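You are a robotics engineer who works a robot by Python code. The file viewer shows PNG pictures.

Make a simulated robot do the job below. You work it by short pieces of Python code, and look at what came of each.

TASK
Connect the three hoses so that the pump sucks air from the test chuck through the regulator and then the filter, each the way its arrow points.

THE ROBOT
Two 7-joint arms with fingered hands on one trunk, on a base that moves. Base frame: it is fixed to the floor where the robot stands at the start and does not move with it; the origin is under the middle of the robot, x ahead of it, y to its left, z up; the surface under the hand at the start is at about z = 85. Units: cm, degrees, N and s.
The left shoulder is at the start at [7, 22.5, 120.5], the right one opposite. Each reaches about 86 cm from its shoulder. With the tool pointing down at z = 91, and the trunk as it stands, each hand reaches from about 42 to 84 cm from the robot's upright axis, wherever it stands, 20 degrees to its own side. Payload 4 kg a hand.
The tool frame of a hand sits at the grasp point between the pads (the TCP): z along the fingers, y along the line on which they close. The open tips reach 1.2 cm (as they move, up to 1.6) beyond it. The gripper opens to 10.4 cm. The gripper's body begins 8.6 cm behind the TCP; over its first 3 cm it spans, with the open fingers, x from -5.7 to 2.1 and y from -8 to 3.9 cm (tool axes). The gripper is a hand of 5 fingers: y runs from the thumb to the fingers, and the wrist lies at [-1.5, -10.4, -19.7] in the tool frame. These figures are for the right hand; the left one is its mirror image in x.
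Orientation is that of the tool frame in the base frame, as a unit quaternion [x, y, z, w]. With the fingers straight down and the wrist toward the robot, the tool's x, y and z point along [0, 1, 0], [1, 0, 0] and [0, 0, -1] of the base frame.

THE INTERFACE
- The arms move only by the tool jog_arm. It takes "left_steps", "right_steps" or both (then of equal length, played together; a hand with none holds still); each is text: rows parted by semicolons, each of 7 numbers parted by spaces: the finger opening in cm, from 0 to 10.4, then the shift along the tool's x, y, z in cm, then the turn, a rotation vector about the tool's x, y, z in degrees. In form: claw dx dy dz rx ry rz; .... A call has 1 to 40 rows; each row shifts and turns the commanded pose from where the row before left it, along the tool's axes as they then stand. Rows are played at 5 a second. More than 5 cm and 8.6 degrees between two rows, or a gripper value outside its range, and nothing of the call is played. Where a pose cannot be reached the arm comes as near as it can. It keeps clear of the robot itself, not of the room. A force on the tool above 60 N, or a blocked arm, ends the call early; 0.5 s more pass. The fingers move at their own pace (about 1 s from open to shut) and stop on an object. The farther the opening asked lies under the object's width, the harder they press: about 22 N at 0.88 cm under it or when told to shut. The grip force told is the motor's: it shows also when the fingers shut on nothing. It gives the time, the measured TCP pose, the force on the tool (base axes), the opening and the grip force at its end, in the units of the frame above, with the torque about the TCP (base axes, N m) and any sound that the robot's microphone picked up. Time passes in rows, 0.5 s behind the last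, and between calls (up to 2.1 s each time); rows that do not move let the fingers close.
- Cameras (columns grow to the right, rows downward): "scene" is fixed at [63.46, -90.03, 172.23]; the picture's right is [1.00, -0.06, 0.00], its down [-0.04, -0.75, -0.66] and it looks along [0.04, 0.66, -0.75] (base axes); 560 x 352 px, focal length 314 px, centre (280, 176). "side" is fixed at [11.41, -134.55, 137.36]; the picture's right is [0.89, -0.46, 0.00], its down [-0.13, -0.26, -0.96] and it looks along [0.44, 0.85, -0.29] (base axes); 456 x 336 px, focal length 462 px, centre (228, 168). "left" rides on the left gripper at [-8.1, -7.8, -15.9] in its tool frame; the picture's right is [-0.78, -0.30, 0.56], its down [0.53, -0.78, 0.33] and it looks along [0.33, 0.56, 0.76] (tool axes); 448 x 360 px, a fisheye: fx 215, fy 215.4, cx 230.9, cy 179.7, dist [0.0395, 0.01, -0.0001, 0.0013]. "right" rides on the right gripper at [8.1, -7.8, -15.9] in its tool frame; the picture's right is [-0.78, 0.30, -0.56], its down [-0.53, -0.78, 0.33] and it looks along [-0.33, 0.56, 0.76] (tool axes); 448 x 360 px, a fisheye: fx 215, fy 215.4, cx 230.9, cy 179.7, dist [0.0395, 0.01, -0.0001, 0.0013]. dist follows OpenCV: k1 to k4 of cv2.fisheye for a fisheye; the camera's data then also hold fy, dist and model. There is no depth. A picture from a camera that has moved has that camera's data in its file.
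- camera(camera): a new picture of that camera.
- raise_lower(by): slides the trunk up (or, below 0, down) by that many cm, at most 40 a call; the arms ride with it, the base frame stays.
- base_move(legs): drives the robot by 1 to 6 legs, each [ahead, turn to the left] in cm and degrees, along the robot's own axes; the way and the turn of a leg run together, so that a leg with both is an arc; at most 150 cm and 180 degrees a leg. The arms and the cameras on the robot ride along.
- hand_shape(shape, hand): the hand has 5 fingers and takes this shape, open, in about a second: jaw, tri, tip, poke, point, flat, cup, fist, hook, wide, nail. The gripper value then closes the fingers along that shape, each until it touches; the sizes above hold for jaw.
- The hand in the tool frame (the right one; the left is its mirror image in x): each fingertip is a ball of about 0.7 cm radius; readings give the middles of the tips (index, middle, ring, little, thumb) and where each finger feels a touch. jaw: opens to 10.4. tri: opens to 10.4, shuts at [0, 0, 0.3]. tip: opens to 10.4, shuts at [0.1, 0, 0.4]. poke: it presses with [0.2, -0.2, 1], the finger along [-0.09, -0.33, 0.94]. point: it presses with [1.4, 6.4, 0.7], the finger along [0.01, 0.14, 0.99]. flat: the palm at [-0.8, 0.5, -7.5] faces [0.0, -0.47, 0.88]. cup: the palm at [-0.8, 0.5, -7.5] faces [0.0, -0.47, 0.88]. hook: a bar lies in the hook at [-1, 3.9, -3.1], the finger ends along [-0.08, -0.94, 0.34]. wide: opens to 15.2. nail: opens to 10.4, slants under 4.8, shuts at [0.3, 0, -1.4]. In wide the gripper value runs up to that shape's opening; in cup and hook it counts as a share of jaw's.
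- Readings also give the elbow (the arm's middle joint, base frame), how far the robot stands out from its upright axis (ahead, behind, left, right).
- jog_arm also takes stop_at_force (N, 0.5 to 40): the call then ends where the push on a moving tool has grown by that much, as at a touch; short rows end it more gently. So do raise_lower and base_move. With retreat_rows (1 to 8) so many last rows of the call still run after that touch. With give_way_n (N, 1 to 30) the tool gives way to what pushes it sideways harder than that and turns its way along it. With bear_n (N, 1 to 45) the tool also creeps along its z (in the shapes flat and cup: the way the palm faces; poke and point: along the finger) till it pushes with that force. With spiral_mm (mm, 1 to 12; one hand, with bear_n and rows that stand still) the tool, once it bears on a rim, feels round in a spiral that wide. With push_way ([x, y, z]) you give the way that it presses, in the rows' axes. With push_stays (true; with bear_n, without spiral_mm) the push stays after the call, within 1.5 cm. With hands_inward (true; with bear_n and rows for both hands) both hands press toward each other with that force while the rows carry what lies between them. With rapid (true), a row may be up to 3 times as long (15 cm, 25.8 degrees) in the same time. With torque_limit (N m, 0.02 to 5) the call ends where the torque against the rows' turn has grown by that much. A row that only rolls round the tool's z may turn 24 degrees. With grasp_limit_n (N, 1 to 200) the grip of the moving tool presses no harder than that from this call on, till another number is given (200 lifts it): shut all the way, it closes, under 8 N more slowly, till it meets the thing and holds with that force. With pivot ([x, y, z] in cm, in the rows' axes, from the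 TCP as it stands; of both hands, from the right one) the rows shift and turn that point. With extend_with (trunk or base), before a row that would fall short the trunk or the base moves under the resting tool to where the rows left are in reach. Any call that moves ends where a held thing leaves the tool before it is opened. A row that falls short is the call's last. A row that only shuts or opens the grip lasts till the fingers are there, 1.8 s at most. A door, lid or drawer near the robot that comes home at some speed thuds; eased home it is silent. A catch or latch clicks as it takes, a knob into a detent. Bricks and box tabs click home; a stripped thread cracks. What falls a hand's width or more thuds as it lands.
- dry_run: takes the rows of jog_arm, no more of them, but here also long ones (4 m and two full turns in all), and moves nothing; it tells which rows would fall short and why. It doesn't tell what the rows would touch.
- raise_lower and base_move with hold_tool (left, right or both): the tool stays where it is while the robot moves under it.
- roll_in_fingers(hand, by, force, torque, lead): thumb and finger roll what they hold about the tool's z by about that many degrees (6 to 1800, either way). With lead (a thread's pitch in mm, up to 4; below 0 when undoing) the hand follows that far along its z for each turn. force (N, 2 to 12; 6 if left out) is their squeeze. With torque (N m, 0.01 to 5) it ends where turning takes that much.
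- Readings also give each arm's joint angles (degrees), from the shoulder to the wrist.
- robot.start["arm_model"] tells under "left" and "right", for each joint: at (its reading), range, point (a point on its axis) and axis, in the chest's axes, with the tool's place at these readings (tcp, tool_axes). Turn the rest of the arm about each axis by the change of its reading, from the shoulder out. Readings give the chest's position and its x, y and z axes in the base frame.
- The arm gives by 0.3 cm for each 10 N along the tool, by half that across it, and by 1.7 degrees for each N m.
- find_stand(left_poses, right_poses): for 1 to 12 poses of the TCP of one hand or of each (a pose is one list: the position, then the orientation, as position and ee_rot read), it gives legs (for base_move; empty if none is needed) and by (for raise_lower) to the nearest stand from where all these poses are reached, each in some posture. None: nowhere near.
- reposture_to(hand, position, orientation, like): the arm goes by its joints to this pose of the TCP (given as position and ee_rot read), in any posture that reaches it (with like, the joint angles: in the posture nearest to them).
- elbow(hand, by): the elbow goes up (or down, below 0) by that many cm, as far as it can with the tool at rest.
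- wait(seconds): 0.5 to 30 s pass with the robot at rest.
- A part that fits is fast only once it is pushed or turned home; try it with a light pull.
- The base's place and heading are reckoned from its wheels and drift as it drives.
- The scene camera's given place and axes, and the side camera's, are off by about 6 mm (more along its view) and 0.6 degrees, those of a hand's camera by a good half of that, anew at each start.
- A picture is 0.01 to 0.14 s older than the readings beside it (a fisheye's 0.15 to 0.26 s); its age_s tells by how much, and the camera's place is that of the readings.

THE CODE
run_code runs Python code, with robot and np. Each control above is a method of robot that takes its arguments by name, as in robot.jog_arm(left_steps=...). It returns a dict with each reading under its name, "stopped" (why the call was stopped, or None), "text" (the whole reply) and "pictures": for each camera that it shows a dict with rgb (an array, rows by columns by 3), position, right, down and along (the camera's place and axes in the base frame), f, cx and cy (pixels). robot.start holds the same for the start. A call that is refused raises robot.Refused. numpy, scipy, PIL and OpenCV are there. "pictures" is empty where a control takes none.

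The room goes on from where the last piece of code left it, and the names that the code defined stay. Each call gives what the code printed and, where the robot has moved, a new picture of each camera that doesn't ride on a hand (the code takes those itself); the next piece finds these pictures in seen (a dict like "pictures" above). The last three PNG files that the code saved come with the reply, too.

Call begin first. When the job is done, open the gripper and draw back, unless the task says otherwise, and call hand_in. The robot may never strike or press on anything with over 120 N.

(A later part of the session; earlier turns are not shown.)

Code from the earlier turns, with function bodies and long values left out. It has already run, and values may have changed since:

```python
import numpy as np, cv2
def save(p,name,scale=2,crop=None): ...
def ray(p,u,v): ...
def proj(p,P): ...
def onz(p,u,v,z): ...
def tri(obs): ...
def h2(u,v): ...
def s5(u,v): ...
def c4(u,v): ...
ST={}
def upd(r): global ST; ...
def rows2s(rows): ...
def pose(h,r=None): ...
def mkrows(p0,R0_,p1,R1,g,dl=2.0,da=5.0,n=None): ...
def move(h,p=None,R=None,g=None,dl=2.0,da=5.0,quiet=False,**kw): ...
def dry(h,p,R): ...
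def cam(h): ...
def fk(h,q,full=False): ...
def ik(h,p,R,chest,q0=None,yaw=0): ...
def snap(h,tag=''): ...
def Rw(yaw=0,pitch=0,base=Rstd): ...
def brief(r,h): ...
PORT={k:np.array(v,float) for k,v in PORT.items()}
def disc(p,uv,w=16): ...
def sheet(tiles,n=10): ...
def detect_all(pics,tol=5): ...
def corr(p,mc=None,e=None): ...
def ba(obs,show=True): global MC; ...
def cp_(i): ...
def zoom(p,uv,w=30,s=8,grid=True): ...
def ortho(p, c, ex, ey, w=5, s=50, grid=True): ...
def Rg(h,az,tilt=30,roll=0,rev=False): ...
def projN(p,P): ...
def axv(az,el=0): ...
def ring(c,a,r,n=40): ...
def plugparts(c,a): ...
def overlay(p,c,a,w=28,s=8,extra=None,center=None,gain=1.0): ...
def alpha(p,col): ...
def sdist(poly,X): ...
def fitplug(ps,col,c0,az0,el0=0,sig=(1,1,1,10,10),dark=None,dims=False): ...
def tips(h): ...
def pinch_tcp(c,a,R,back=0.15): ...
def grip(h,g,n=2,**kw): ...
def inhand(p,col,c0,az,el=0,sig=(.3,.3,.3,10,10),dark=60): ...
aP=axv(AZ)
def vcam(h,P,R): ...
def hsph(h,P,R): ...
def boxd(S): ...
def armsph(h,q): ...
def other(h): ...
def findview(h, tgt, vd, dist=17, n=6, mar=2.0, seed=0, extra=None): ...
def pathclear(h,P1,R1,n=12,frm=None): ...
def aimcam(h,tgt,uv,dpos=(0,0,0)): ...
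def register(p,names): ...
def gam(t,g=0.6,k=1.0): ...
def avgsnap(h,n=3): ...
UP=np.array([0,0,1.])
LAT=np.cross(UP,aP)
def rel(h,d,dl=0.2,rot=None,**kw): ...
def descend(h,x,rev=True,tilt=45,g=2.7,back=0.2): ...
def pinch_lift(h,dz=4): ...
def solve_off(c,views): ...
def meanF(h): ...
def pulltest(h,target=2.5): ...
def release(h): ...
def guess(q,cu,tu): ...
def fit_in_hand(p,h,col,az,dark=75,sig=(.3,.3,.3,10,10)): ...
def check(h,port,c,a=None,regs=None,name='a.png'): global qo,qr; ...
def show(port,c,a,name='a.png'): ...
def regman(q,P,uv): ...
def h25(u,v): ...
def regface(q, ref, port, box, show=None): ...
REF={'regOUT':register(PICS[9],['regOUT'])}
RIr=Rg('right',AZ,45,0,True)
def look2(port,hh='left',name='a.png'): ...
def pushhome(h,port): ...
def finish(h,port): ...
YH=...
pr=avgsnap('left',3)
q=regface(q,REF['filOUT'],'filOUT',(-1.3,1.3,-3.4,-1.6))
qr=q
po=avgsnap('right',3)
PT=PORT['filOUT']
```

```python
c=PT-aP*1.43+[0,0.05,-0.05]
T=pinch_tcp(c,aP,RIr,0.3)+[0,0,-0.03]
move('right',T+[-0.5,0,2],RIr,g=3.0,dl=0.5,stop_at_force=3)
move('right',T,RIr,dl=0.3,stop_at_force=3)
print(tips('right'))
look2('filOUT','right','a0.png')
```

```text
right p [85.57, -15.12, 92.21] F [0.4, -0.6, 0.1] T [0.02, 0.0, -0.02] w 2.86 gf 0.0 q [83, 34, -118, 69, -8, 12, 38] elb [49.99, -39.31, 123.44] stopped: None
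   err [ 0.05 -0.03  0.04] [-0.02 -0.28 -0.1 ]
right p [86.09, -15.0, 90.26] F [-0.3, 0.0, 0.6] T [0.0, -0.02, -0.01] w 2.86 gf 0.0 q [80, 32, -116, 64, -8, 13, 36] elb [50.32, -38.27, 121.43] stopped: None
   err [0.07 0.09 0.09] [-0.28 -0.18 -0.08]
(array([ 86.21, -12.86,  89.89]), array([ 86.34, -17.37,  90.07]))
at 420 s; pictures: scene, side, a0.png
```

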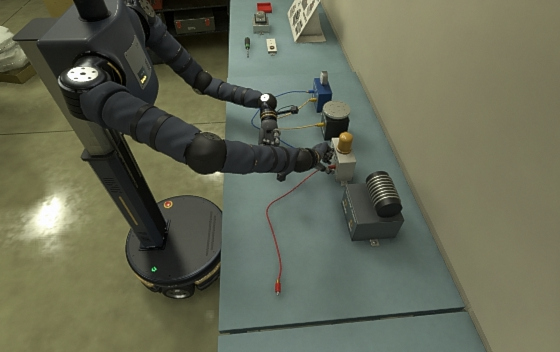

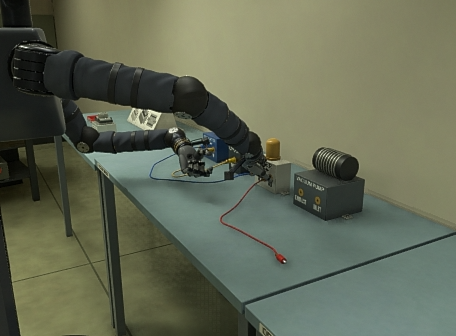

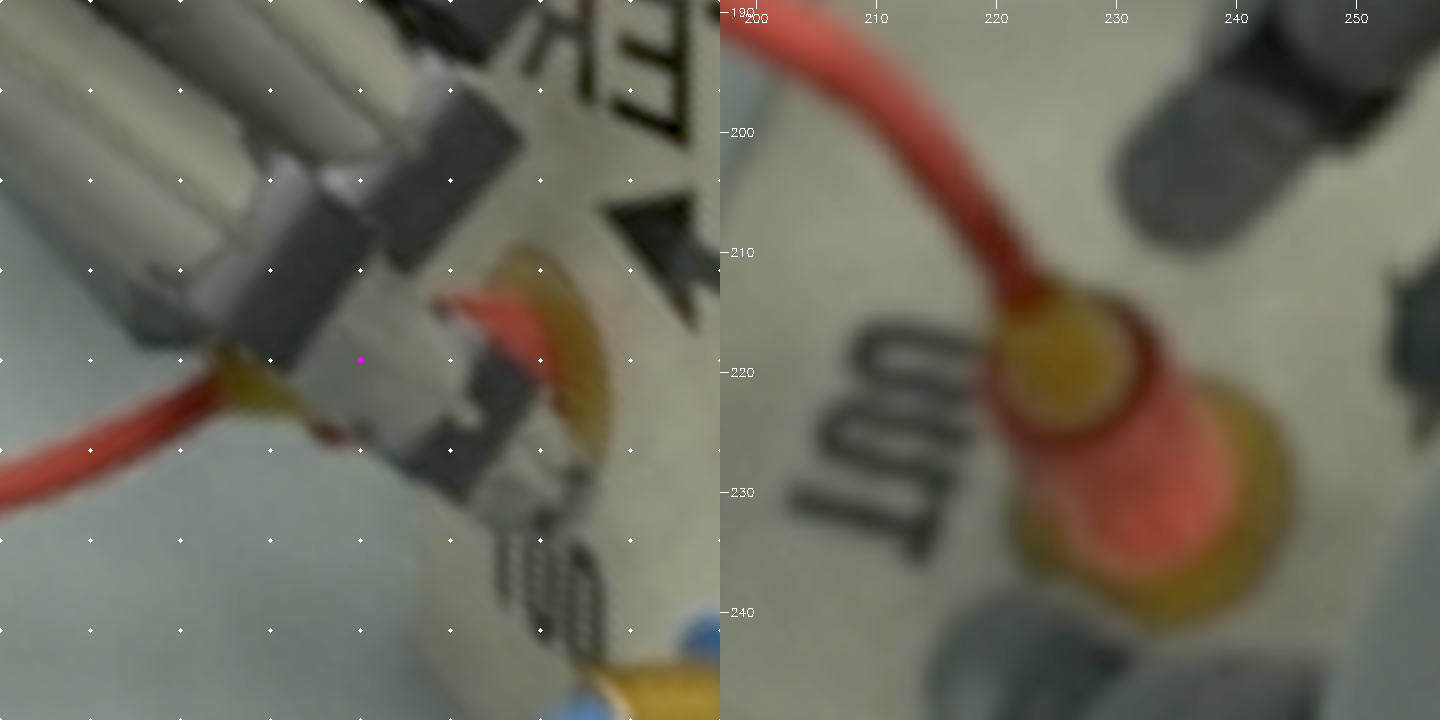

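```python
rel('right',[0,-.1,-.05],dl=0.1)
grip('right',1.9); r=grip('right',0.3,3); print(r['right_fingertips'])
look2('filOUT','right','a0.png')
rel('right',[0,0,.1],dl=0.1)
r=rel('right',aP*1.0,dl=0.1,stop_at_force=15)
look2('filOUT','right','a1.png')
```

```text
right p [85.97, -15.22, 90.17] F [-0.9, -0.7, 0.4] T [0.03, -0.01, 0.01] w 2.86 gf 0.1 q [80, 32, -116, 64, -8, 13, 36] elb [50.19, -38.32, 121.59] stopped: None
right p [85.97, -15.16, 90.15] F [-0.14, 0.26, 0.13] T [0.0, 0.01, 0.01] w 1.58 gf 2.6 q [80, 32, -116, 64, -8, 13, 36] elb [50.19, -38.32, 121.59] stopped: None
   > right_touch: [[0.0, 0.65, 0.42], -, -, -, [0.09, -0.71, 0.27]]
right p [86.02, -15.17, 90.14] F [-0.67, 1.02, 0.26] T [0.01, 0.0, 0.03] w 1.38 gf 21.7 q [80, 32, -116, 64, -8, 13, 36] elb [50.19, -38.32, 121.59] stopped: None
   > right_touch: [[0.07, 0.84, 0.28], -, -, -, [0.1, -0.63, 0.18]]
[[0.13, 1.06, 0.25], [-0.77, -0.31, -5.78], [-2.55, -0.4, -6.53], [-3.62, -0.63, -6.99], [-0.09, -1.12, 0.16]]
right p [86.01, -15.16, 90.13] F [0.3, 1.0, 0.8] T [0.02, 0.0, 0.03] w 1.39 gf 22.0 q [80, 32, -116, 64, -8, 13, 36] elb [50.19, -38.32, 121.59] stopped: None
   > right_touch: [[0.11, 0.8, 0.27], -, -, -, [0.1, -0.63, 0.2]]
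right p [86.21, -15.09, 90.2] F [-11.2, 0.0, 0.8] T [-0.03, 0.07, 0.03] w 1.43 gf 21.9 q [80, 31, -116, 62, -8, 15, 37] elb [50.47, -38.1, 121.53] stopped: None
   > right_touch: [[0.14, 0.73, 0.32], -, -, -, [0.21, -0.81, 0.15]]
at 425 s; pictures: scene, side, a0.png, a1.png
```

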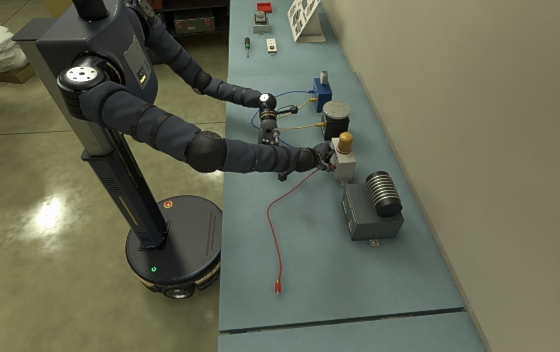

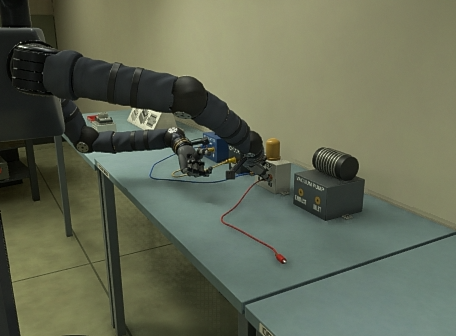

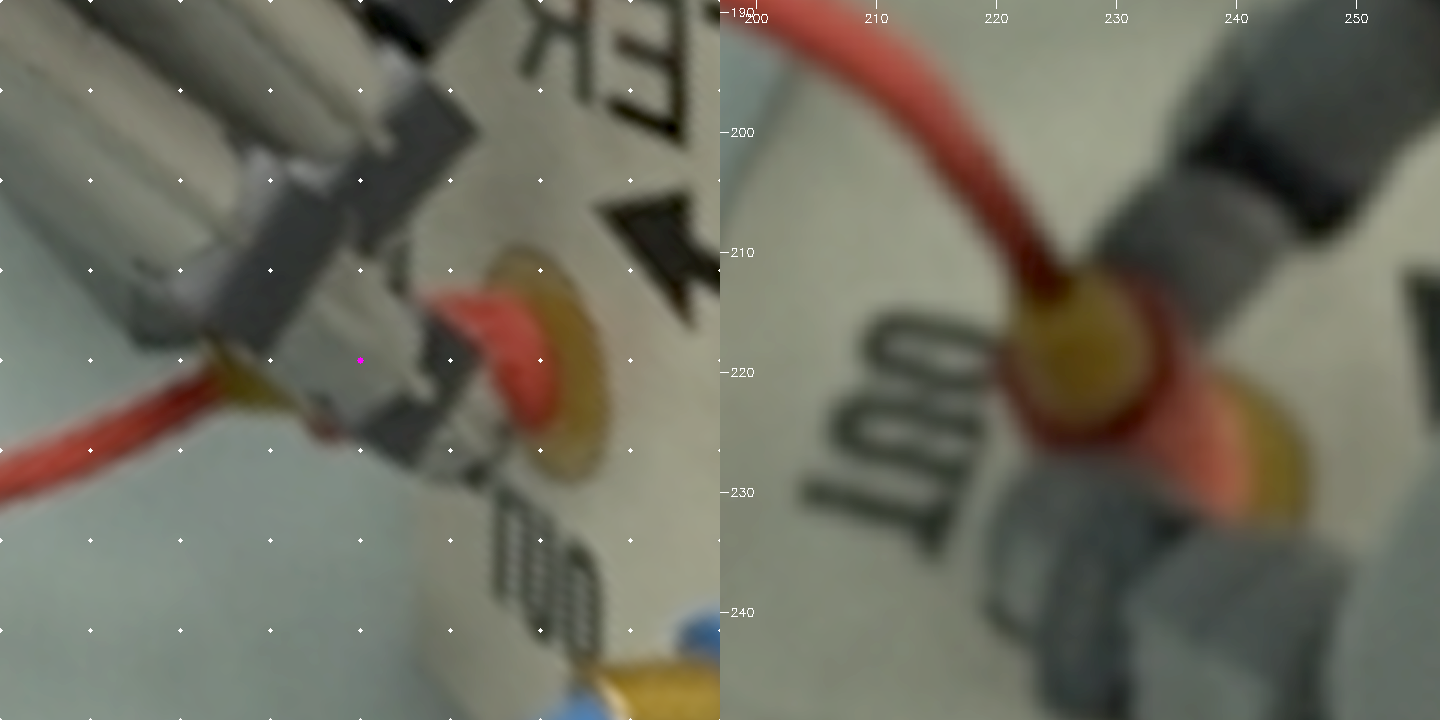

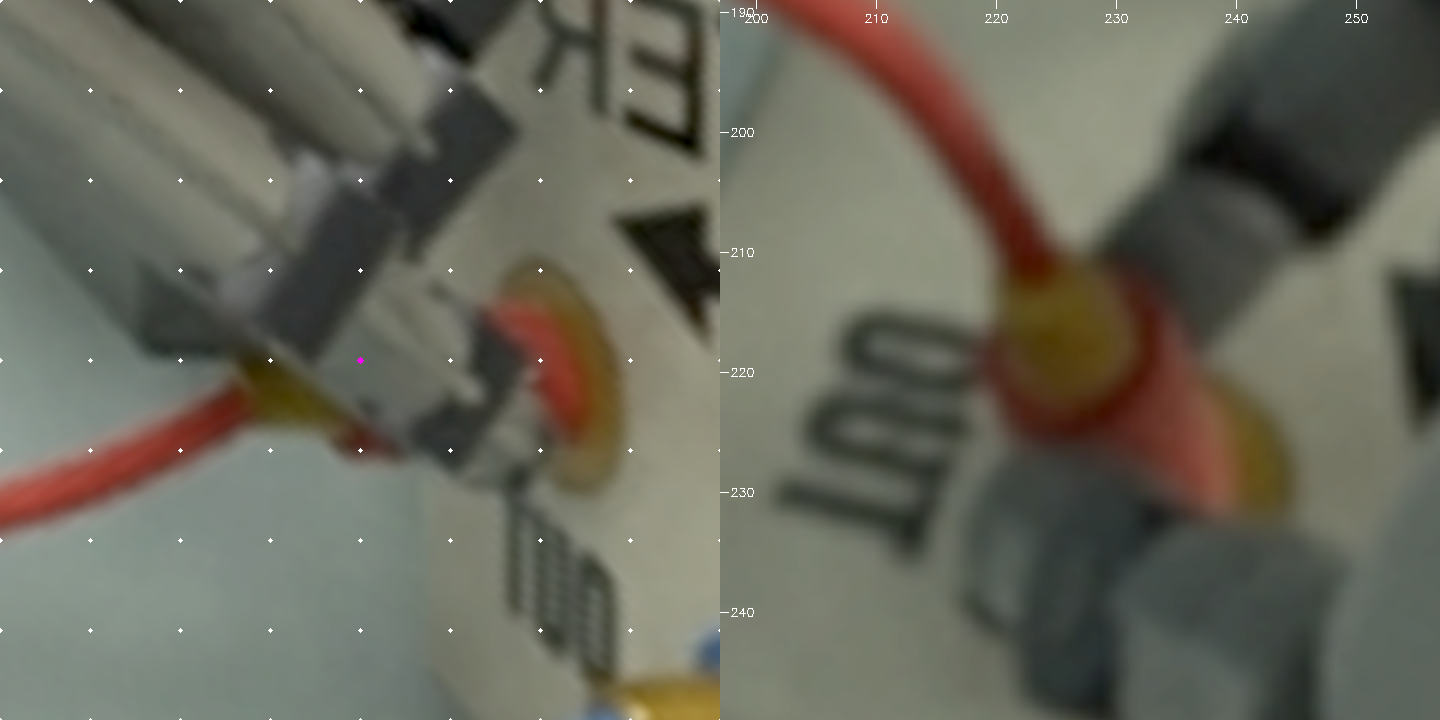

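```python
def depthpic(port,h):
    pr=avgsnap(other(h),3); q=dict(qr); q['rgb']=pr['rgb']
    q=regface(q,REF[port],port,(-1.0,1.3,-3.4,-2.2))
    return gam(ortho(q,PORT[port]-1.5*aP,aP,UP,2.5,100),.7,1.2)
D=[depthpic('filOUT','right')]
rel('right',[0,0,.08],dl=0.1)
r=rel('right',aP*0.5,dl=0.1,stop_at_force=12); print(meanF('right'))
D.append(depthpic('filOUT','right'))
save(np.hstack(D),'a0.png',1)
```

```text
face shift right,up -0.25 -0.075 corr 0.94
right p [86.22, -15.07, 90.21] F [-11.9, -1.1, 1.6] T [-0.03, 0.05, 0.03] w 1.43 gf 22.3 q [80, 31, -116, 62, -8, 15, 37] elb [50.41, -37.79, 121.51] stopped: None
   > right_touch: [[0.08, 0.71, 0.32], -, -, -, [0.26, -0.78, 0.24]]
right p [86.39, -14.97, 90.29] F [-18.2, 0.7, 2.8] T [-0.01, 0.07, 0.0] w 1.47 gf 22.2 q [80, 30, -116, 61, -8, 16, 37] elb [50.47, -37.71, 121.78] stopped: None
   > right_touch: [[0.28, 0.66, 0.28], -, -, -, [0.28, -0.78, 0.2]]
[-18.01   0.13   2.68]
face shift right,up -0.425 -0.05 corr 0.93
at 428 s; pictures: scene, side, a0.png
```

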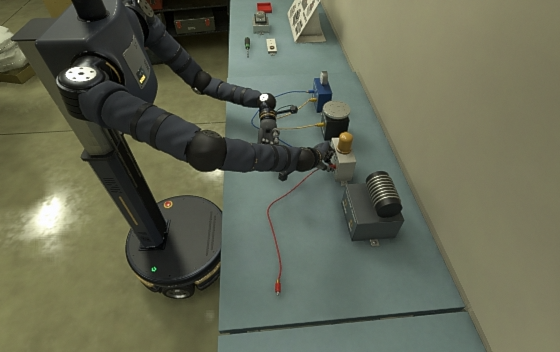

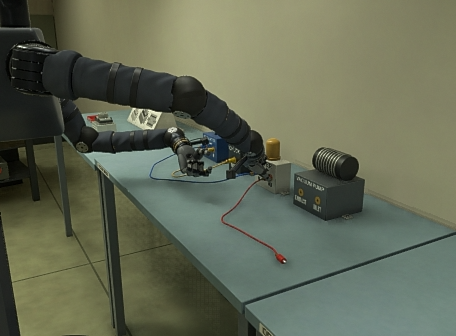

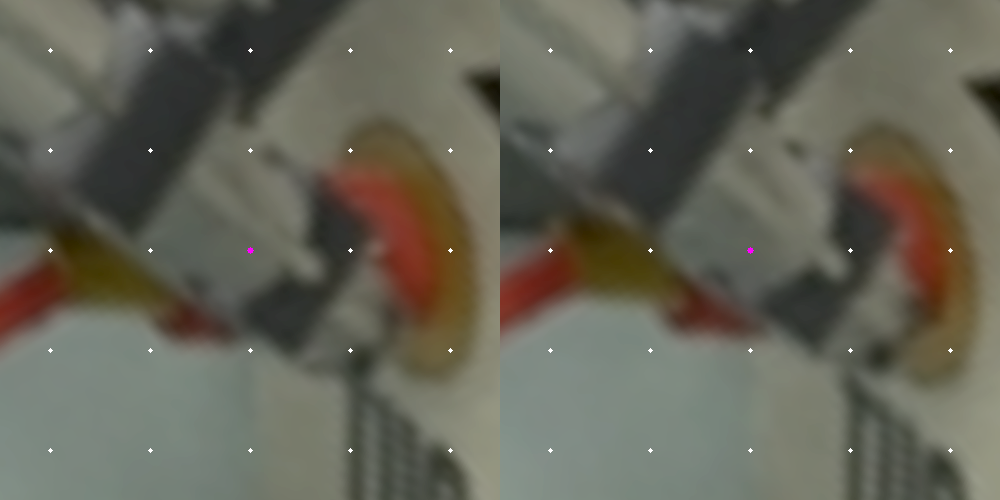

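```python
rel('right',-aP*0.6,dl=0.1)
F=pulltest('right'); brief(ST,'right')
D=[depthpic('filOUT','right')]
if F>2:
    rel('right',aP*0.35,dl=0.1); print(meanF('right')); D.append(depthpic('filOUT','right'))
    release('right'); D.append(depthpic('filOUT','right'))
save(np.hstack(D),'a0.png',1)
```

```text
right p [86.41, -15.01, 90.38] F [-8.8, 0.8, 2.1] T [0.02, 0.05, 0.03] w 1.44 gf 22.7 q [80, 31, -116, 63, -8, 15, 37] elb [50.35, -37.88, 121.67] stopped: None
   > right_touch: [[0.18, 0.76, 0.33], -, -, -, [0.34, -0.9, 0.15]]
pull log [np.float64(-9.6), (0.5, np.float64(-2.6)), (0.32, np.float64(3.4))]
right p [86.16, -15.22, 90.3] F [3.35, 2.42, 0.25] T [0.0, -0.01, 0.05] w 1.26 gf 21.7 q [80, 32, -116, 64, -8, 13, 36] elb [50.42, -38.53, 121.7] stopped: None
   > right_touch: [[0.07, 0.84, 0.39], -, -, -, [0.21, -0.71, 0.24]]
face shift right,up 0.15 -0.075 corr 0.92
right p [86.23, -15.14, 90.47] F [-0.3, 1.4, 2.1] T [0.01, 0.01, 0.07] w 1.27 gf 22.0 q [80, 32, -116, 64, -8, 14, 36] elb [50.17, -38.18, 121.79] stopped: None
   > right_touch: [[0.22, 0.76, 0.37], -, -, -, [0.29, -0.68, 0.14]]
[-0.84  1.34  2.23]
face shift right,up -0.025 -0.05 corr 0.92
right p [86.28, -15.12, 90.23] F [-0.14, 0.41, 0.28] T [0.02, 0.01, 0.03] w 3.29 gf 0.0 q [80, 32, -116, 64, -8, 14, 36] elb [50.32, -38.12, 121.65] stopped: None
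right p [83.38, -15.28, 93.84] F [-0.2, 0.3, 0.8] T [0.0, 0.03, -0.02] w 3.29 gf 0.1 q [88, 37, -122, 77, -8, 8, 40] elb [49.15, -40.83, 125.27] stopped: None
face shift right,up 0.0 -0.075 corr 0.9
at 440 s; pictures: scene, side, a0.png
```

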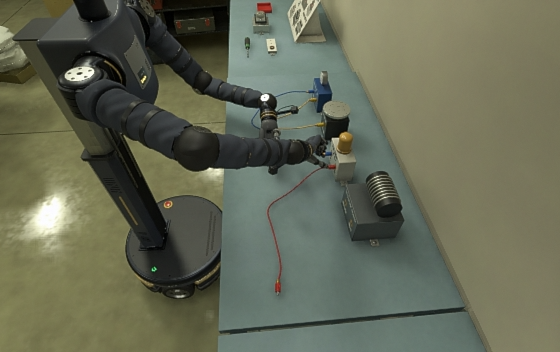

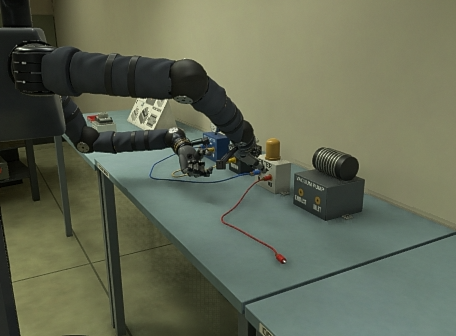

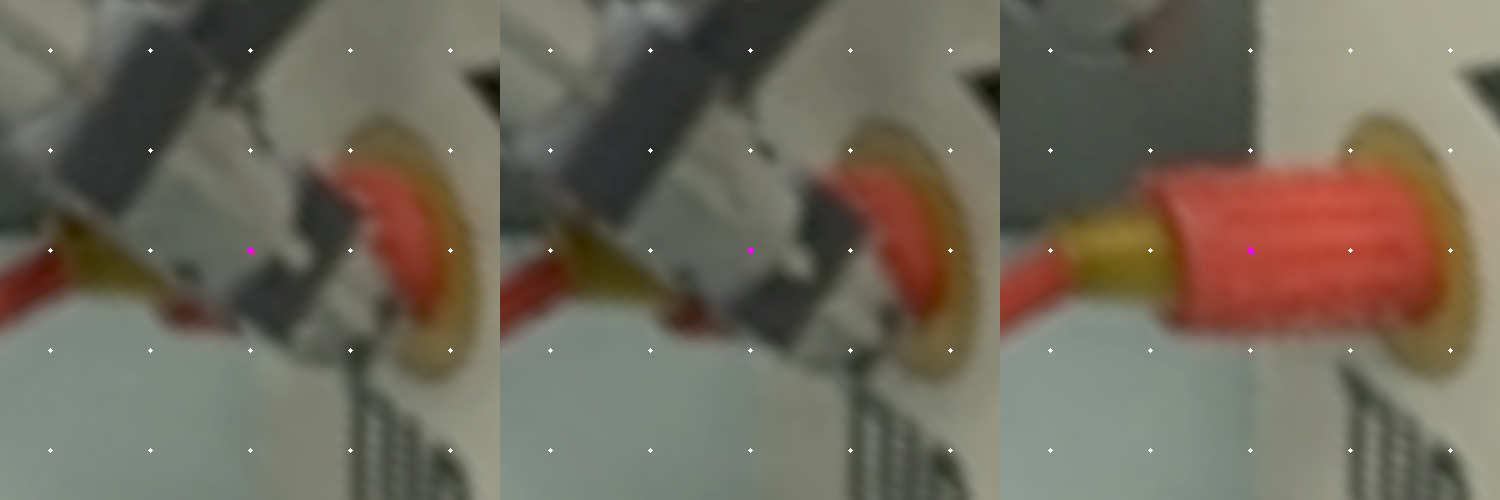

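```python
Pl,Rl=pose('left')
move('left',Pl+[0,12,8],dl=1.5)
move('right',[80,-22,97],RIr,dl=1.5,quiet=True)
PT=PORT['inlet']
print(dry('right',PT-aP*0.8+[0,0,.4],RIr))
move('right',[72,-38,99],Rg('right',-40,35,0,True))
move('right',[65,-63,97],Rw(0,0)); pa=snap('right')
save(pa,'a.png',2)
```

```text
left p [67.35, -0.7, 105.67] F [0.4, 0.0, -0.7] T [0.01, -0.03, 0.01] w 2.9 gf 0.1 q [28, 23, -28, 93, 98, -68, 122] elb [37.56, 34.59, 101.3] stopped: None
   err [-0.02  0.14  0.05] [ 0.09 -0.   -0.01]
every row is in reach
right fingertips at the last pose, as now bent (base frame): [[88.1, -36.4, 90.1], [85.2, -39.2, 94.3], [85.8, -39.5, 96.1], [86.1, -39.6, 97.3], [88.2, -41.1, 90.2]]
right p [72.03, -38.14, 98.97] F [-0.5, 0.4, 0.0] T [0.04, -0.02, -0.01] w 3.29 gf 0.1 q [119, 68, -148, 107, 34, -19, 21] elb [34.29, -52.63, 132.14] stopped: None
   err [ 0.03 -0.14 -0.03] [ 0.34 -0.06 -0.01]
right p [65.07, -62.87, 97.11] F [1.4, 0.6, 0.7] T [-0.01, 0.04, 0.06] w 3.29 gf 0.1 q [111, 84, -135, 72, 116, -33, -25] elb [27.23, -55.11, 128.02] stopped: None
   err [0.07 0.13 0.11] [ 0.    0.   -0.24]
at 451 s; pictures: scene, side, a.png
```

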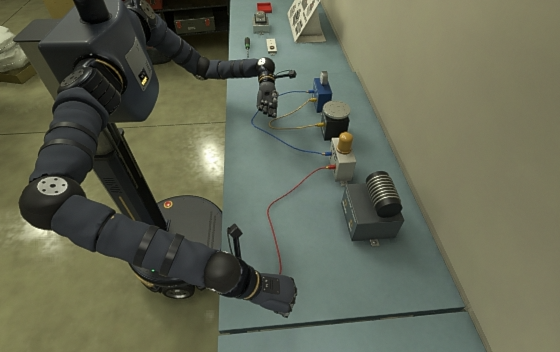

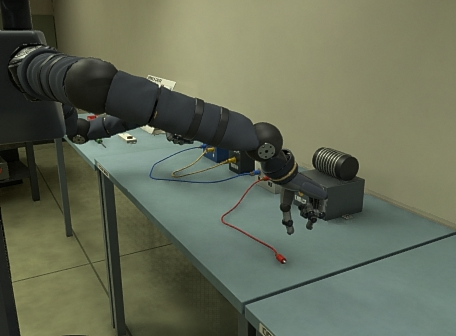

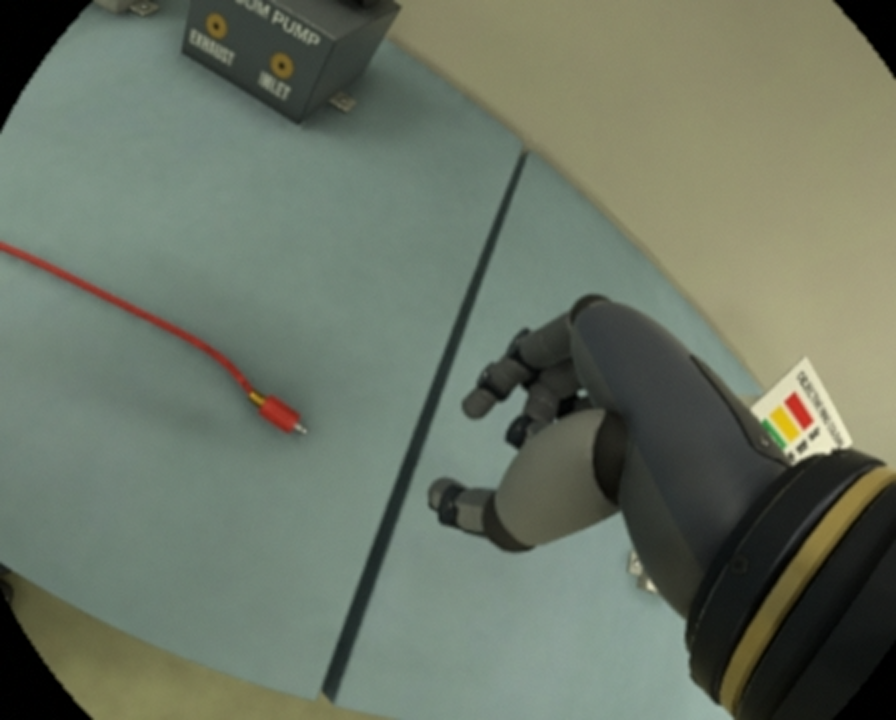

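```python
qa=corr(pa); c0,az0=guess(qa,(280,415),(307,432)); r2=fitplug([qa],'r',c0,az0,0,sig=(1,1,.01,10,.3)); print(c0,az0,r2)
Rn=Rg('right',r2[3],45,0,True)
move('right',r2[:3]+[0,0,5.5],Rn); pb=snap('right'); qb=corr(pb)
save(np.hstack([gam(overlay(q,r2[:3],axv(*r2[3:5]),30,8),.7) for q in (qa,qb)]),'a.png',1)
p=descend('right',r2,rev=True,tilt=45,back=0.25)
save(gam(overlay(corr(p),r2[:3],axv(*r2[3:5]),45,8),.7),'b.png',1)
```

```text
[ 65.47 -55.67  85.8 ] -91.33419066204434 [ 65.5  -55.56  85.8  -93.84   0.01]
right p [65.47, -55.64, 91.16] F [0.2, 1.4, 0.3] T [-0.05, 0.0, 0.03] w 3.29 gf 0.0 q [84, 71, -122, 99, 14, -62, 59] elb [33.93, -53.12, 124.73] stopped: None
   err [-0.03 -0.08 -0.14] [0.07 0.04 0.14]
right p [65.38, -55.09, 86.17] F [0.4, -0.3, 0.9] T [0.02, -0.03, 0.02] w 2.82 gf 0.0 q [76, 66, -122, 93, 10, -60, 66] elb [36.29, -52.08, 122.6] stopped: stopped in row 15 (right hand): the force on the tool changed by as much as was asked; the commanded pose now lies on the row's line, as far along as the tool got
   > right_touch: [[0.35, 2.22, 1.21], -, -, -, [0.28, -2.49, 1.18]]
   > stopped in row 15 (right hand): the force on the tool changed by as much as was asked; the commanded pose now lies on the row's line, as far along as the tool got
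   err [-0.2  -0.02  0.51] [ 0.07 -0.02 -0.01]
(array([ 67.35, -55.48,  85.87]), array([ 63.31, -55.18,  86.09]))
at 459 s; pictures: scene, side, a.png, b.png
```

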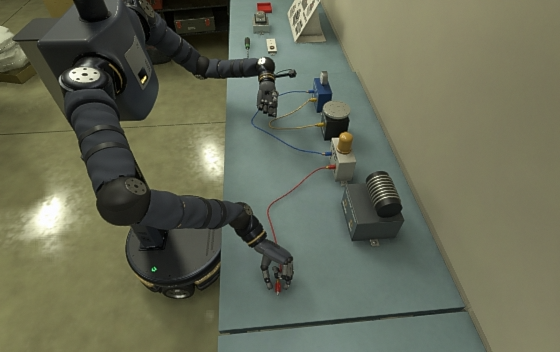

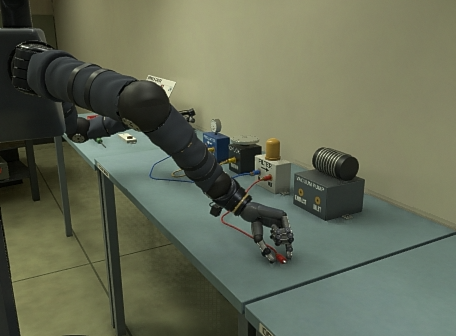

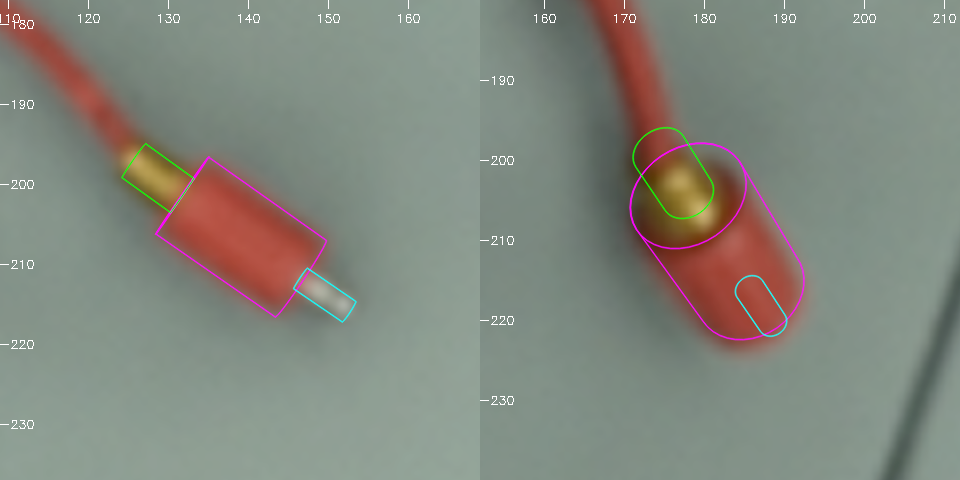

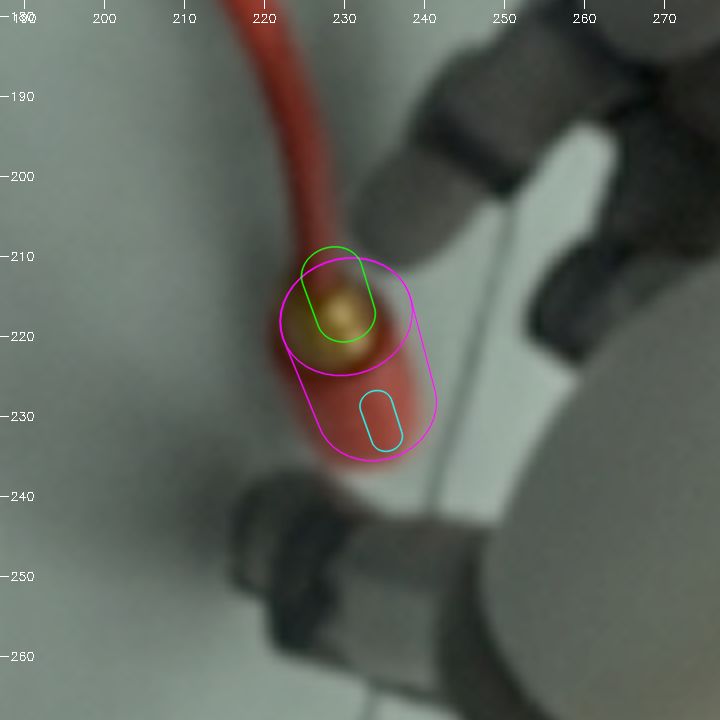

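```python
rel('right',[0,0,-0.06],dl=0.1)
grip('right',1.9); r=grip('right',0.3,3); print(r['right_fingertips'])
rel('right',[0,0,4],dl=0.7)
move('right',[75,-47,91],Rg('right',-50,45,0,True),dl=1.2,da=4)
r=move('right',PT-aP*6+[0,.1,.42],RIr,dl=1,da=4); print(r['right_fingertips'])
print(dry('right',PT-aP*0.8+[0,0,.4],RIr)[:120])
YH=np.r_[YH,np.array([[84,-15,90,2],[78,-17,88.5,2],[73,-20,87,2],[68,-25,86,2]])]
ex=np.r_[YH,hsph('right',PT-aP*1.2+[0,0,.4],RIr)]
V=findview('left',PT-aP*1.5,[-.45,1,.35],mar=3,extra=ex,n=12,dist=25); pc=pathclear('left',*V[:2]); t=dry('left',*V[:2]); print(pc,t[:300])
```

```text
right p [65.37, -54.92, 86.12] F [-0.2, -0.4, 1.2] T [-0.03, -0.03, 0.0] w 2.35 gf 0.1 q [76, 66, -122, 93, 10, -60, 66] elb [36.29, -52.08, 122.6] stopped: None
   > right_touch: [[0.28, 2.33, 1.26], -, -, -, [0.3, -2.46, 1.3]]
right p [65.36, -54.95, 86.08] F [0.28, 0.26, 2.72] T [-0.02, -0.03, -0.02] w 1.71 gf 2.9 q [76, 66, -122, 93, 10, -60, 66] elb [36.29, -52.08, 122.6] stopped: None
   > right_touch: [[0.23, 0.93, 0.62], -, -, -, [0.09, -0.75, 0.37]]
right p [65.42, -55.04, 86.18] F [0.29, -0.35, 3.75] T [-0.02, -0.07, 0.0] w 1.5 gf 21.3 q [76, 66, -122, 93, 10, -60, 66] elb [36.29, -52.08, 122.6] stopped: None
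   > right_touch: [[0.31, 0.75, 0.48], -, -, -, [0.11, -0.67, 0.24]]
[[0.24, 1.14, 0.31], [-0.75, -0.18, -5.79], [-2.5, -0.38, -6.46], [-3.68, -0.54, -6.95], [0.02, -1.2, 0.11]]
right p [65.45, -55.11, 89.96] F [-0.1, -0.2, -0.7] T [0.01, -0.02, -0.02] w 1.31 gf 10.3 q [80, 70, -120, 98, 13, -62, 60] elb [34.33, -52.97, 124.27] stopped: None
   > right_touch: [[0.23, 0.71, 0.38], -, -, -, [0.26, -0.79, 0.34]]
right p [74.94, -47.1, 91.14] F [-1.0, 0.9, 0.0] T [0.01, 0.01, -0.01] w 1.25 gf 10.0 q [81, 68, -119, 91, -4, -23, 46] elb [35.65, -52.42, 124.72] stopped: None
   > right_touch: [[0.19, 0.64, 0.35], -, -, -, [0.17, -0.85, 0.42]]
   err [-0.06 -0.1   0.14] [-0.31 -0.29 -0.01]
right p [82.72, -38.7, 90.45] F [0.1, -0.5, 0.1] T [0.04, 0.01, 0.0] w 1.25 gf 9.6 q [68, 51, -97, 49, -17, 44, 26] elb [42.68, -47.02, 119.45] stopped: None
   > right_touch: [[0.25, 0.7, 0.41], -, -, -, [0.18, -0.85, 0.25]]
   err [ 0.02  0.01 -0.09] [0.01 0.23 0.41]
[[0.13, 1.08, 0.4], [-0.85, -0.24, -5.91], [-2.45, -0.37, -6.47], [-3.67, -0.47, -6.96], [0.02, -1.3, 0.34]]
every row is in reach
right fingertips at the last pose, as now bent (base frame): [[88.1, -37.4, 90.2], [84.3, -38.8, 9
cost [np.float64(0.2), np.float64(0.2), np.float64(0.2), np.float64(0.2), np.float64(0.3), np.float64(0.3), np.float64(0.4), np.float64(0.4), np.float64(0.9), np.float64(1.3), np.float64(1.4), np.float64(6.5)] q [ 56. -15. -79.  37. 135. -38. 105.] P [ 68.58 -32.98  98.5 ] cam [ 76.56 -15.13  98.37] dist 27.1 uv [383.73  94.25] clear 6.1 z [ 0.13 -0.94  0.32] x [-0.96 -0.04  0.27]
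(array([12.8, 11.7, 11.1, 10.6, 10.1,  9.6,  9.2,  8.6,  8. ,  7.3,  6.7,
        6.1]), np.float64(5.1)) every row is in reach
left fingertips at the last pose, as now bent (base frame): [[68.0, -34.2, 96.7], [67.2, -28.5, 97.6], [65.6, -27.7, 98.1], [64.5, -27.1, 98.3], [69.1, -32.5, 100.7]]
at 469 s; pictures: scene, side
```

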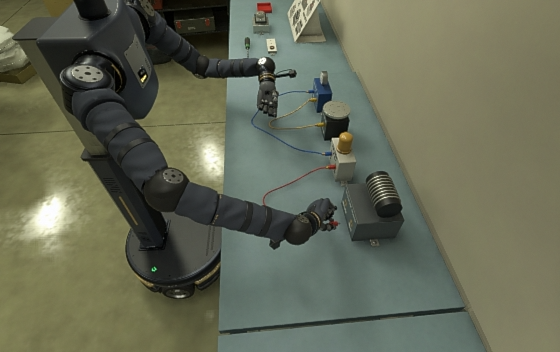

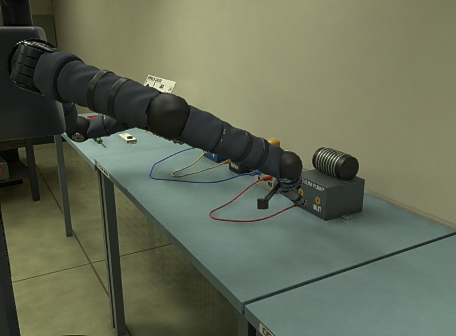

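```python
move('left',V[0]+[0,4,2],V[1],dl=1.5)
move('left',V[0],V[1],dl=0.7,stop_at_force=5)
move('right',PT-aP*3.3+[0,.12,.42],RIr,dl=0.5,stop_at_force=3)
c=PT-aP*2.85
pr=avgsnap('left',2); qr=register(pr,['inlet']); po=avgsnap('right',2); qo=regface(corr(po),REF['inlet'],'inlet',(-1.5,1.7,-3.4,-2.0)); show('inlet',c,aP); save(pr,'b.png',2)
```

```text
left p [68.56, -29.14, 100.6] F [0.4, -0.1, -1.0] T [0.03, -0.03, -0.02] w 2.9 gf 0.2 q [48, -8, -61, 53, 106, -44, 121] elb [46.81, 16.18, 106.91] stopped: None
   > right_touch: [[0.21, 0.7, 0.38], -, -, -, [0.12, -0.68, 0.33]]
   err [-0.02 -0.16  0.1 ] [-0.26  0.03 -0.09]
left p [68.51, -32.88, 98.36] F [-0.6, -0.4, 0.2] T [-0.01, 0.01, -0.03] w 2.9 gf 0.1 q [52, -16, -69, 38, 120, -41, 109] elb [46.97, 11.75, 109.62] stopped: None
   > right_touch: [[0.18, 0.64, 0.36], -, -, -, [0.21, -0.79, 0.28]]
   err [-0.07  0.1  -0.14] [ 0.26 -0.04 -0.07]
right p [85.31, -38.57, 90.54] F [-0.4, -0.6, -0.8] T [0.04, -0.01, -0.01] w 1.25 gf 9.5 q [68, 44, -96, 39, -17, 48, 26] elb [45.07, -44.02, 118.38] stopped: None
   > right_touch: [[0.18, 0.71, 0.4], -, -, -, [0.21, -0.7, 0.41]]
   err [-0.08  0.03  0.  ] [ 0.13 -0.18 -0.16]
face shift right,up -0.025 -0.175 corr 0.95
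at 477 s; pictures: scene, side, a.png, b.png
```

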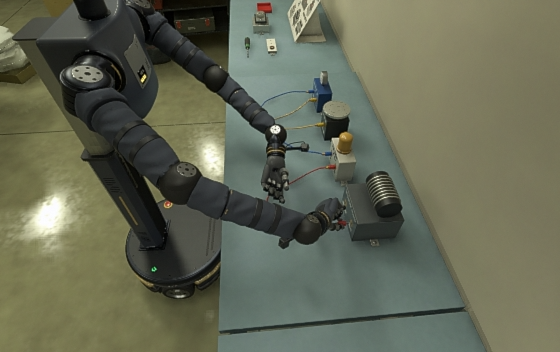

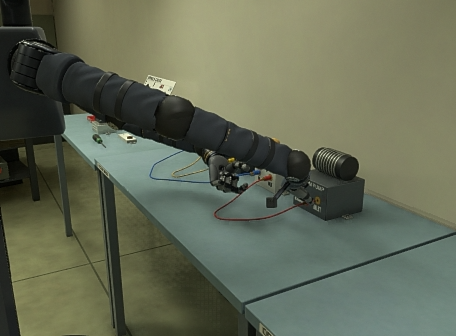

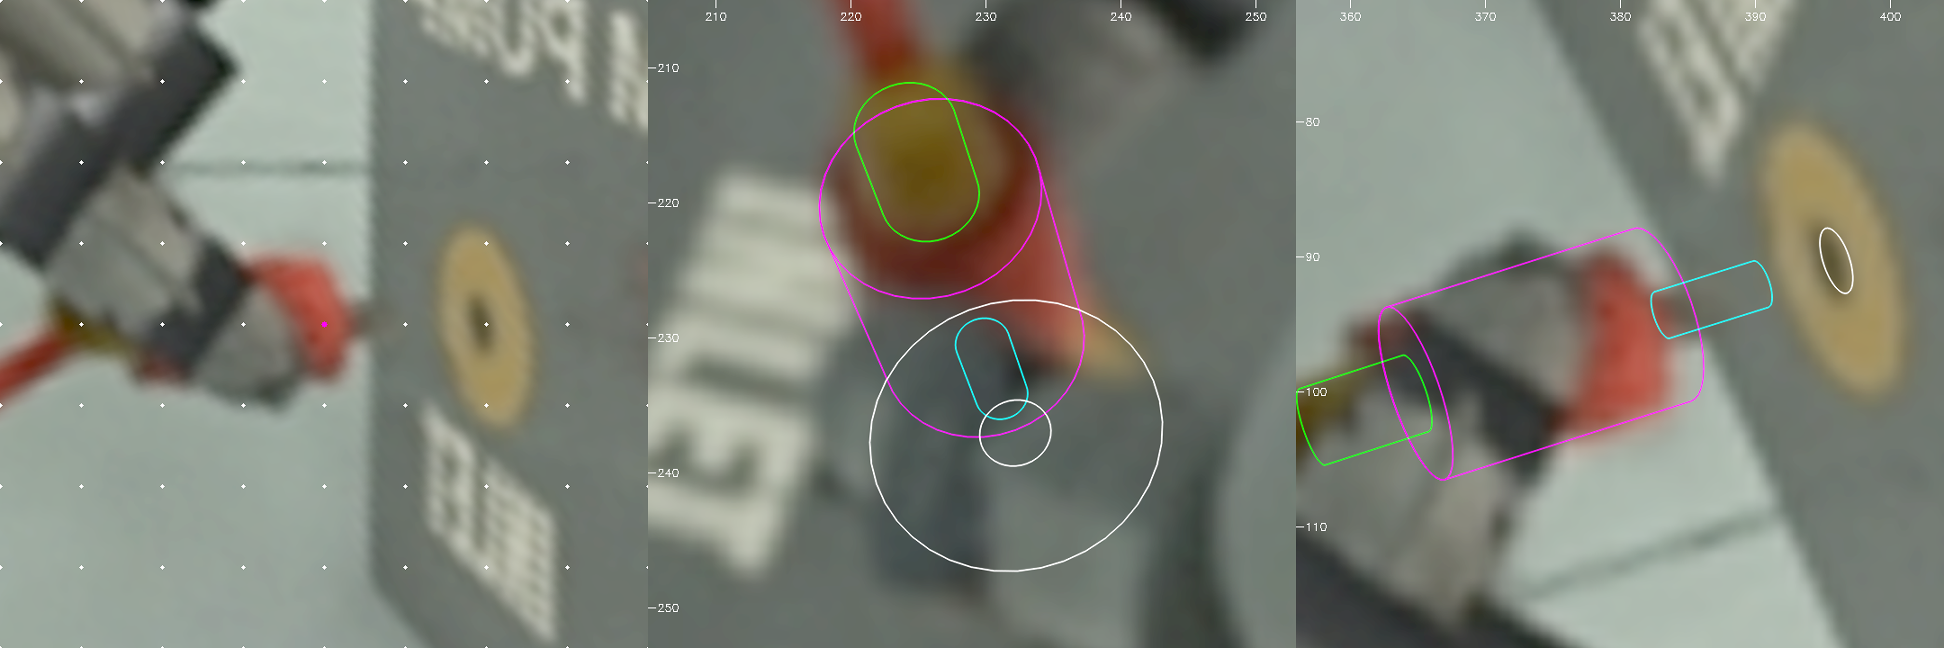

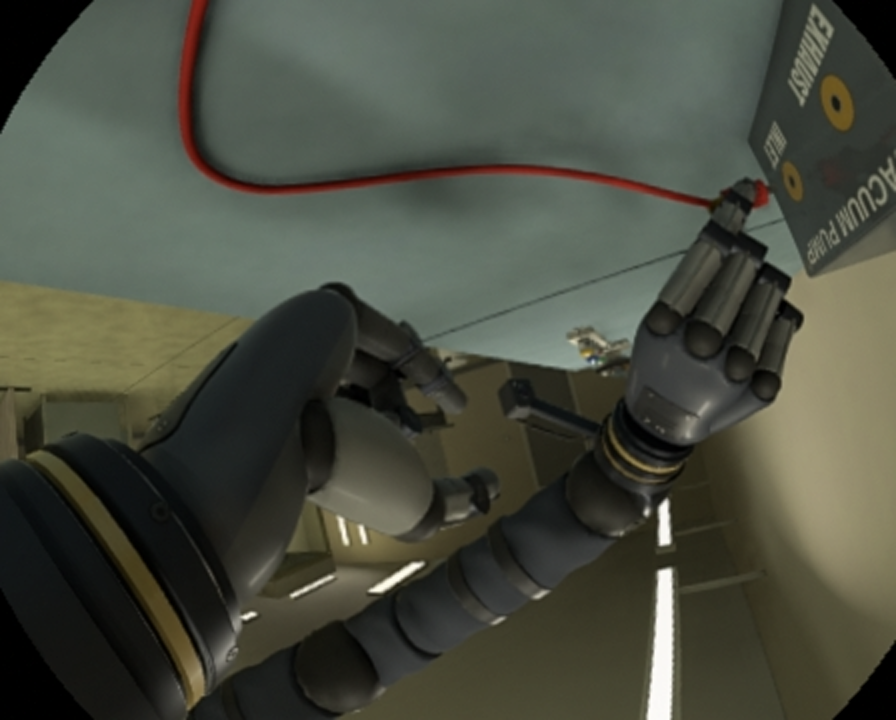

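```python
o=solve_off(c,[(qo,(0.3,-1.6)),(qr,(-2.5,1.5))])
rel('right',-o[1]*LAT-o[2]*UP)
r=rel('right',aP*1.7,dl=0.1,stop_at_force=4)
look2('inlet','right')
```

```text
axial,lat,up [-0.36  0.01  0.08] res [-0.01 -0.    0.01  0.01]
right p [85.27, -38.58, 90.54] F [-0.7, -0.3, 0.3] T [0.01, 0.01, 0.03] w 1.25 gf 10.2 q [68, 44, -96, 39, -17, 48, 26] elb [45.07, -44.02, 118.38] stopped: None
   > right_touch: [[0.27, 0.61, 0.34], -, -, -, [0.2, -0.68, 0.4]]
right p [86.57, -38.79, 90.56] F [-0.1, 0.2, 1.0] T [0.06, -0.04, -0.02] w 1.17 gf 16.2 q [68, 40, -96, 31, -17, 52, 25] elb [46.43, -42.6, 118.09] stopped: stopped in row 16 (right hand): the force on the tool changed by as much as was asked; the commanded pose now lies on the row's line, as far along as the tool got
   > right_touch: [[0.53, 0.72, 0.4], -, -, -, [0.24, -0.75, 0.28]]
   > stopped in row 16 (right hand): the force on the tool changed by as much as was asked; the commanded pose now lies on the row's line, as far along as the tool got
at 482 s; pictures: scene, side, a.png
```

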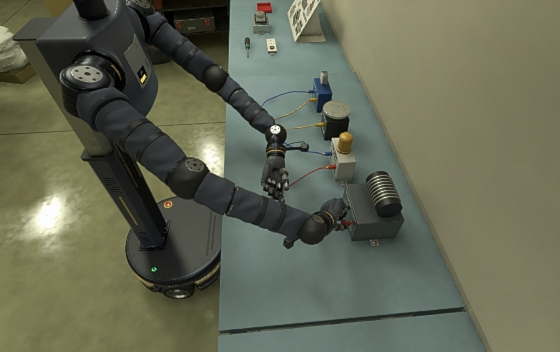

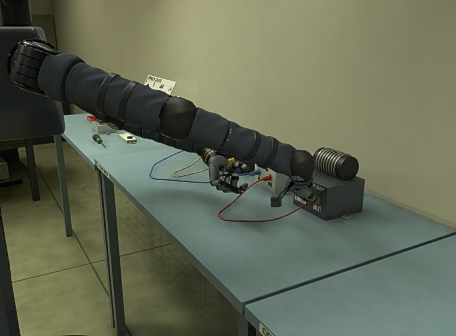

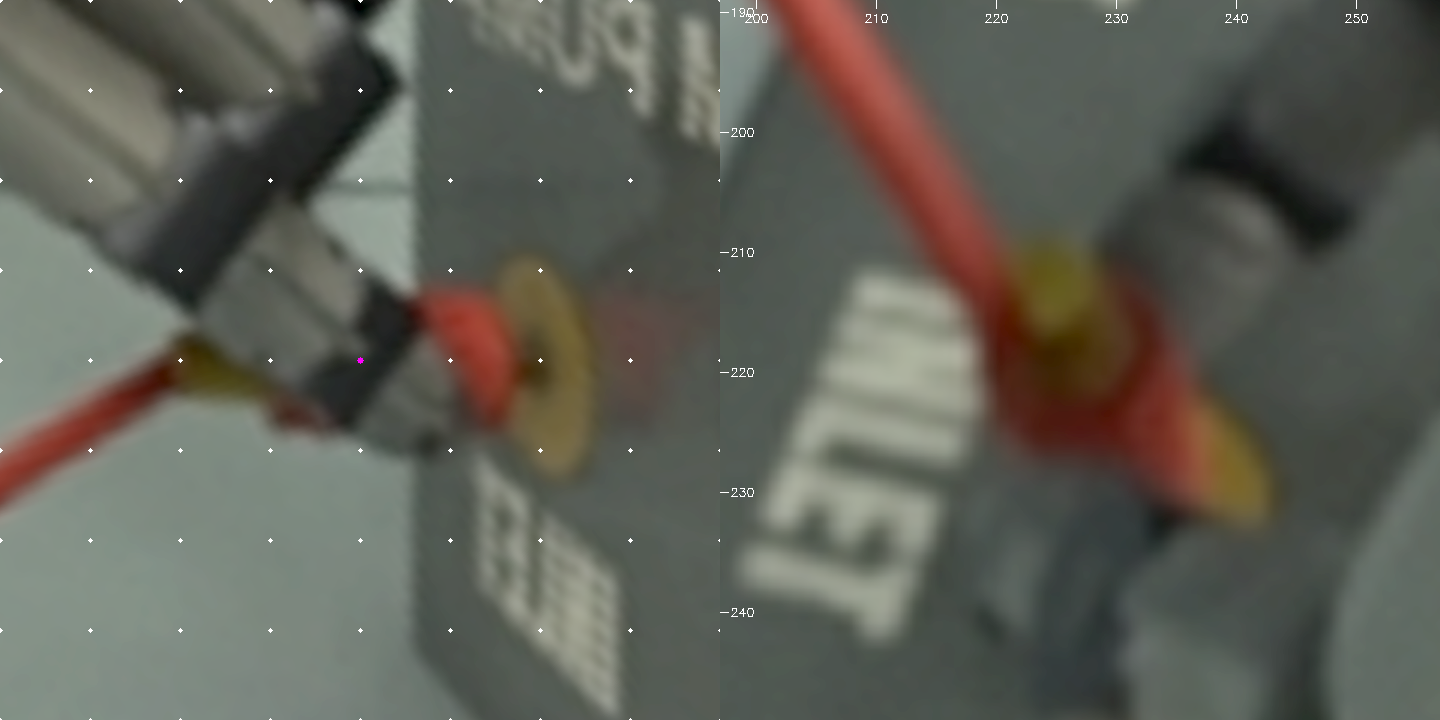

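```python
P_,R_=pose('right'); t=dry('right',P_+aP*1.8,R_); print(t[:200])
rel('right',[0,0,.04])
r=rel('right',aP*1.2,dl=0.1,stop_at_force=15)
look2('inlet','right','a0.png')
```

```text
every row is in reach
right fingertips at the last pose, as now bent (base frame): [[88.1, -37.4, 89.7], [84.8, -38.8, 95.2], [85.6, -39.0, 96.9], [86.0, -39.1, 98.1], [88.5, -39.7, 90.3]]
right p [86.49, -38.49, 90.45] F [-1.6, 0.9, 0.5] T [0.02, 0.02, 0.01] w 1.43 gf 17.7 q [68, 40, -96, 32, -17, 51, 26] elb [46.54, -42.39, 118.11] stopped: None
   > right_touch: [[0.17, 0.67, 0.41], -, -, -, [0.32, -0.7, 0.26]]
right p [87.18, -38.64, 90.49] F [-13.4, 1.8, 0.0] T [0.01, 0.04, 0.1] w 1.26 gf 22.2 q [68, 35, -95, 20, -16, 57, 24] elb [48.04, -40.13, 117.16] stopped: None
   > right_touch: [[0.08, 0.78, 0.41], -, -, -, [0.18, -0.73, 0.26]]
   > heard: snap
at 485 s; pictures: scene, side, a0.png
```

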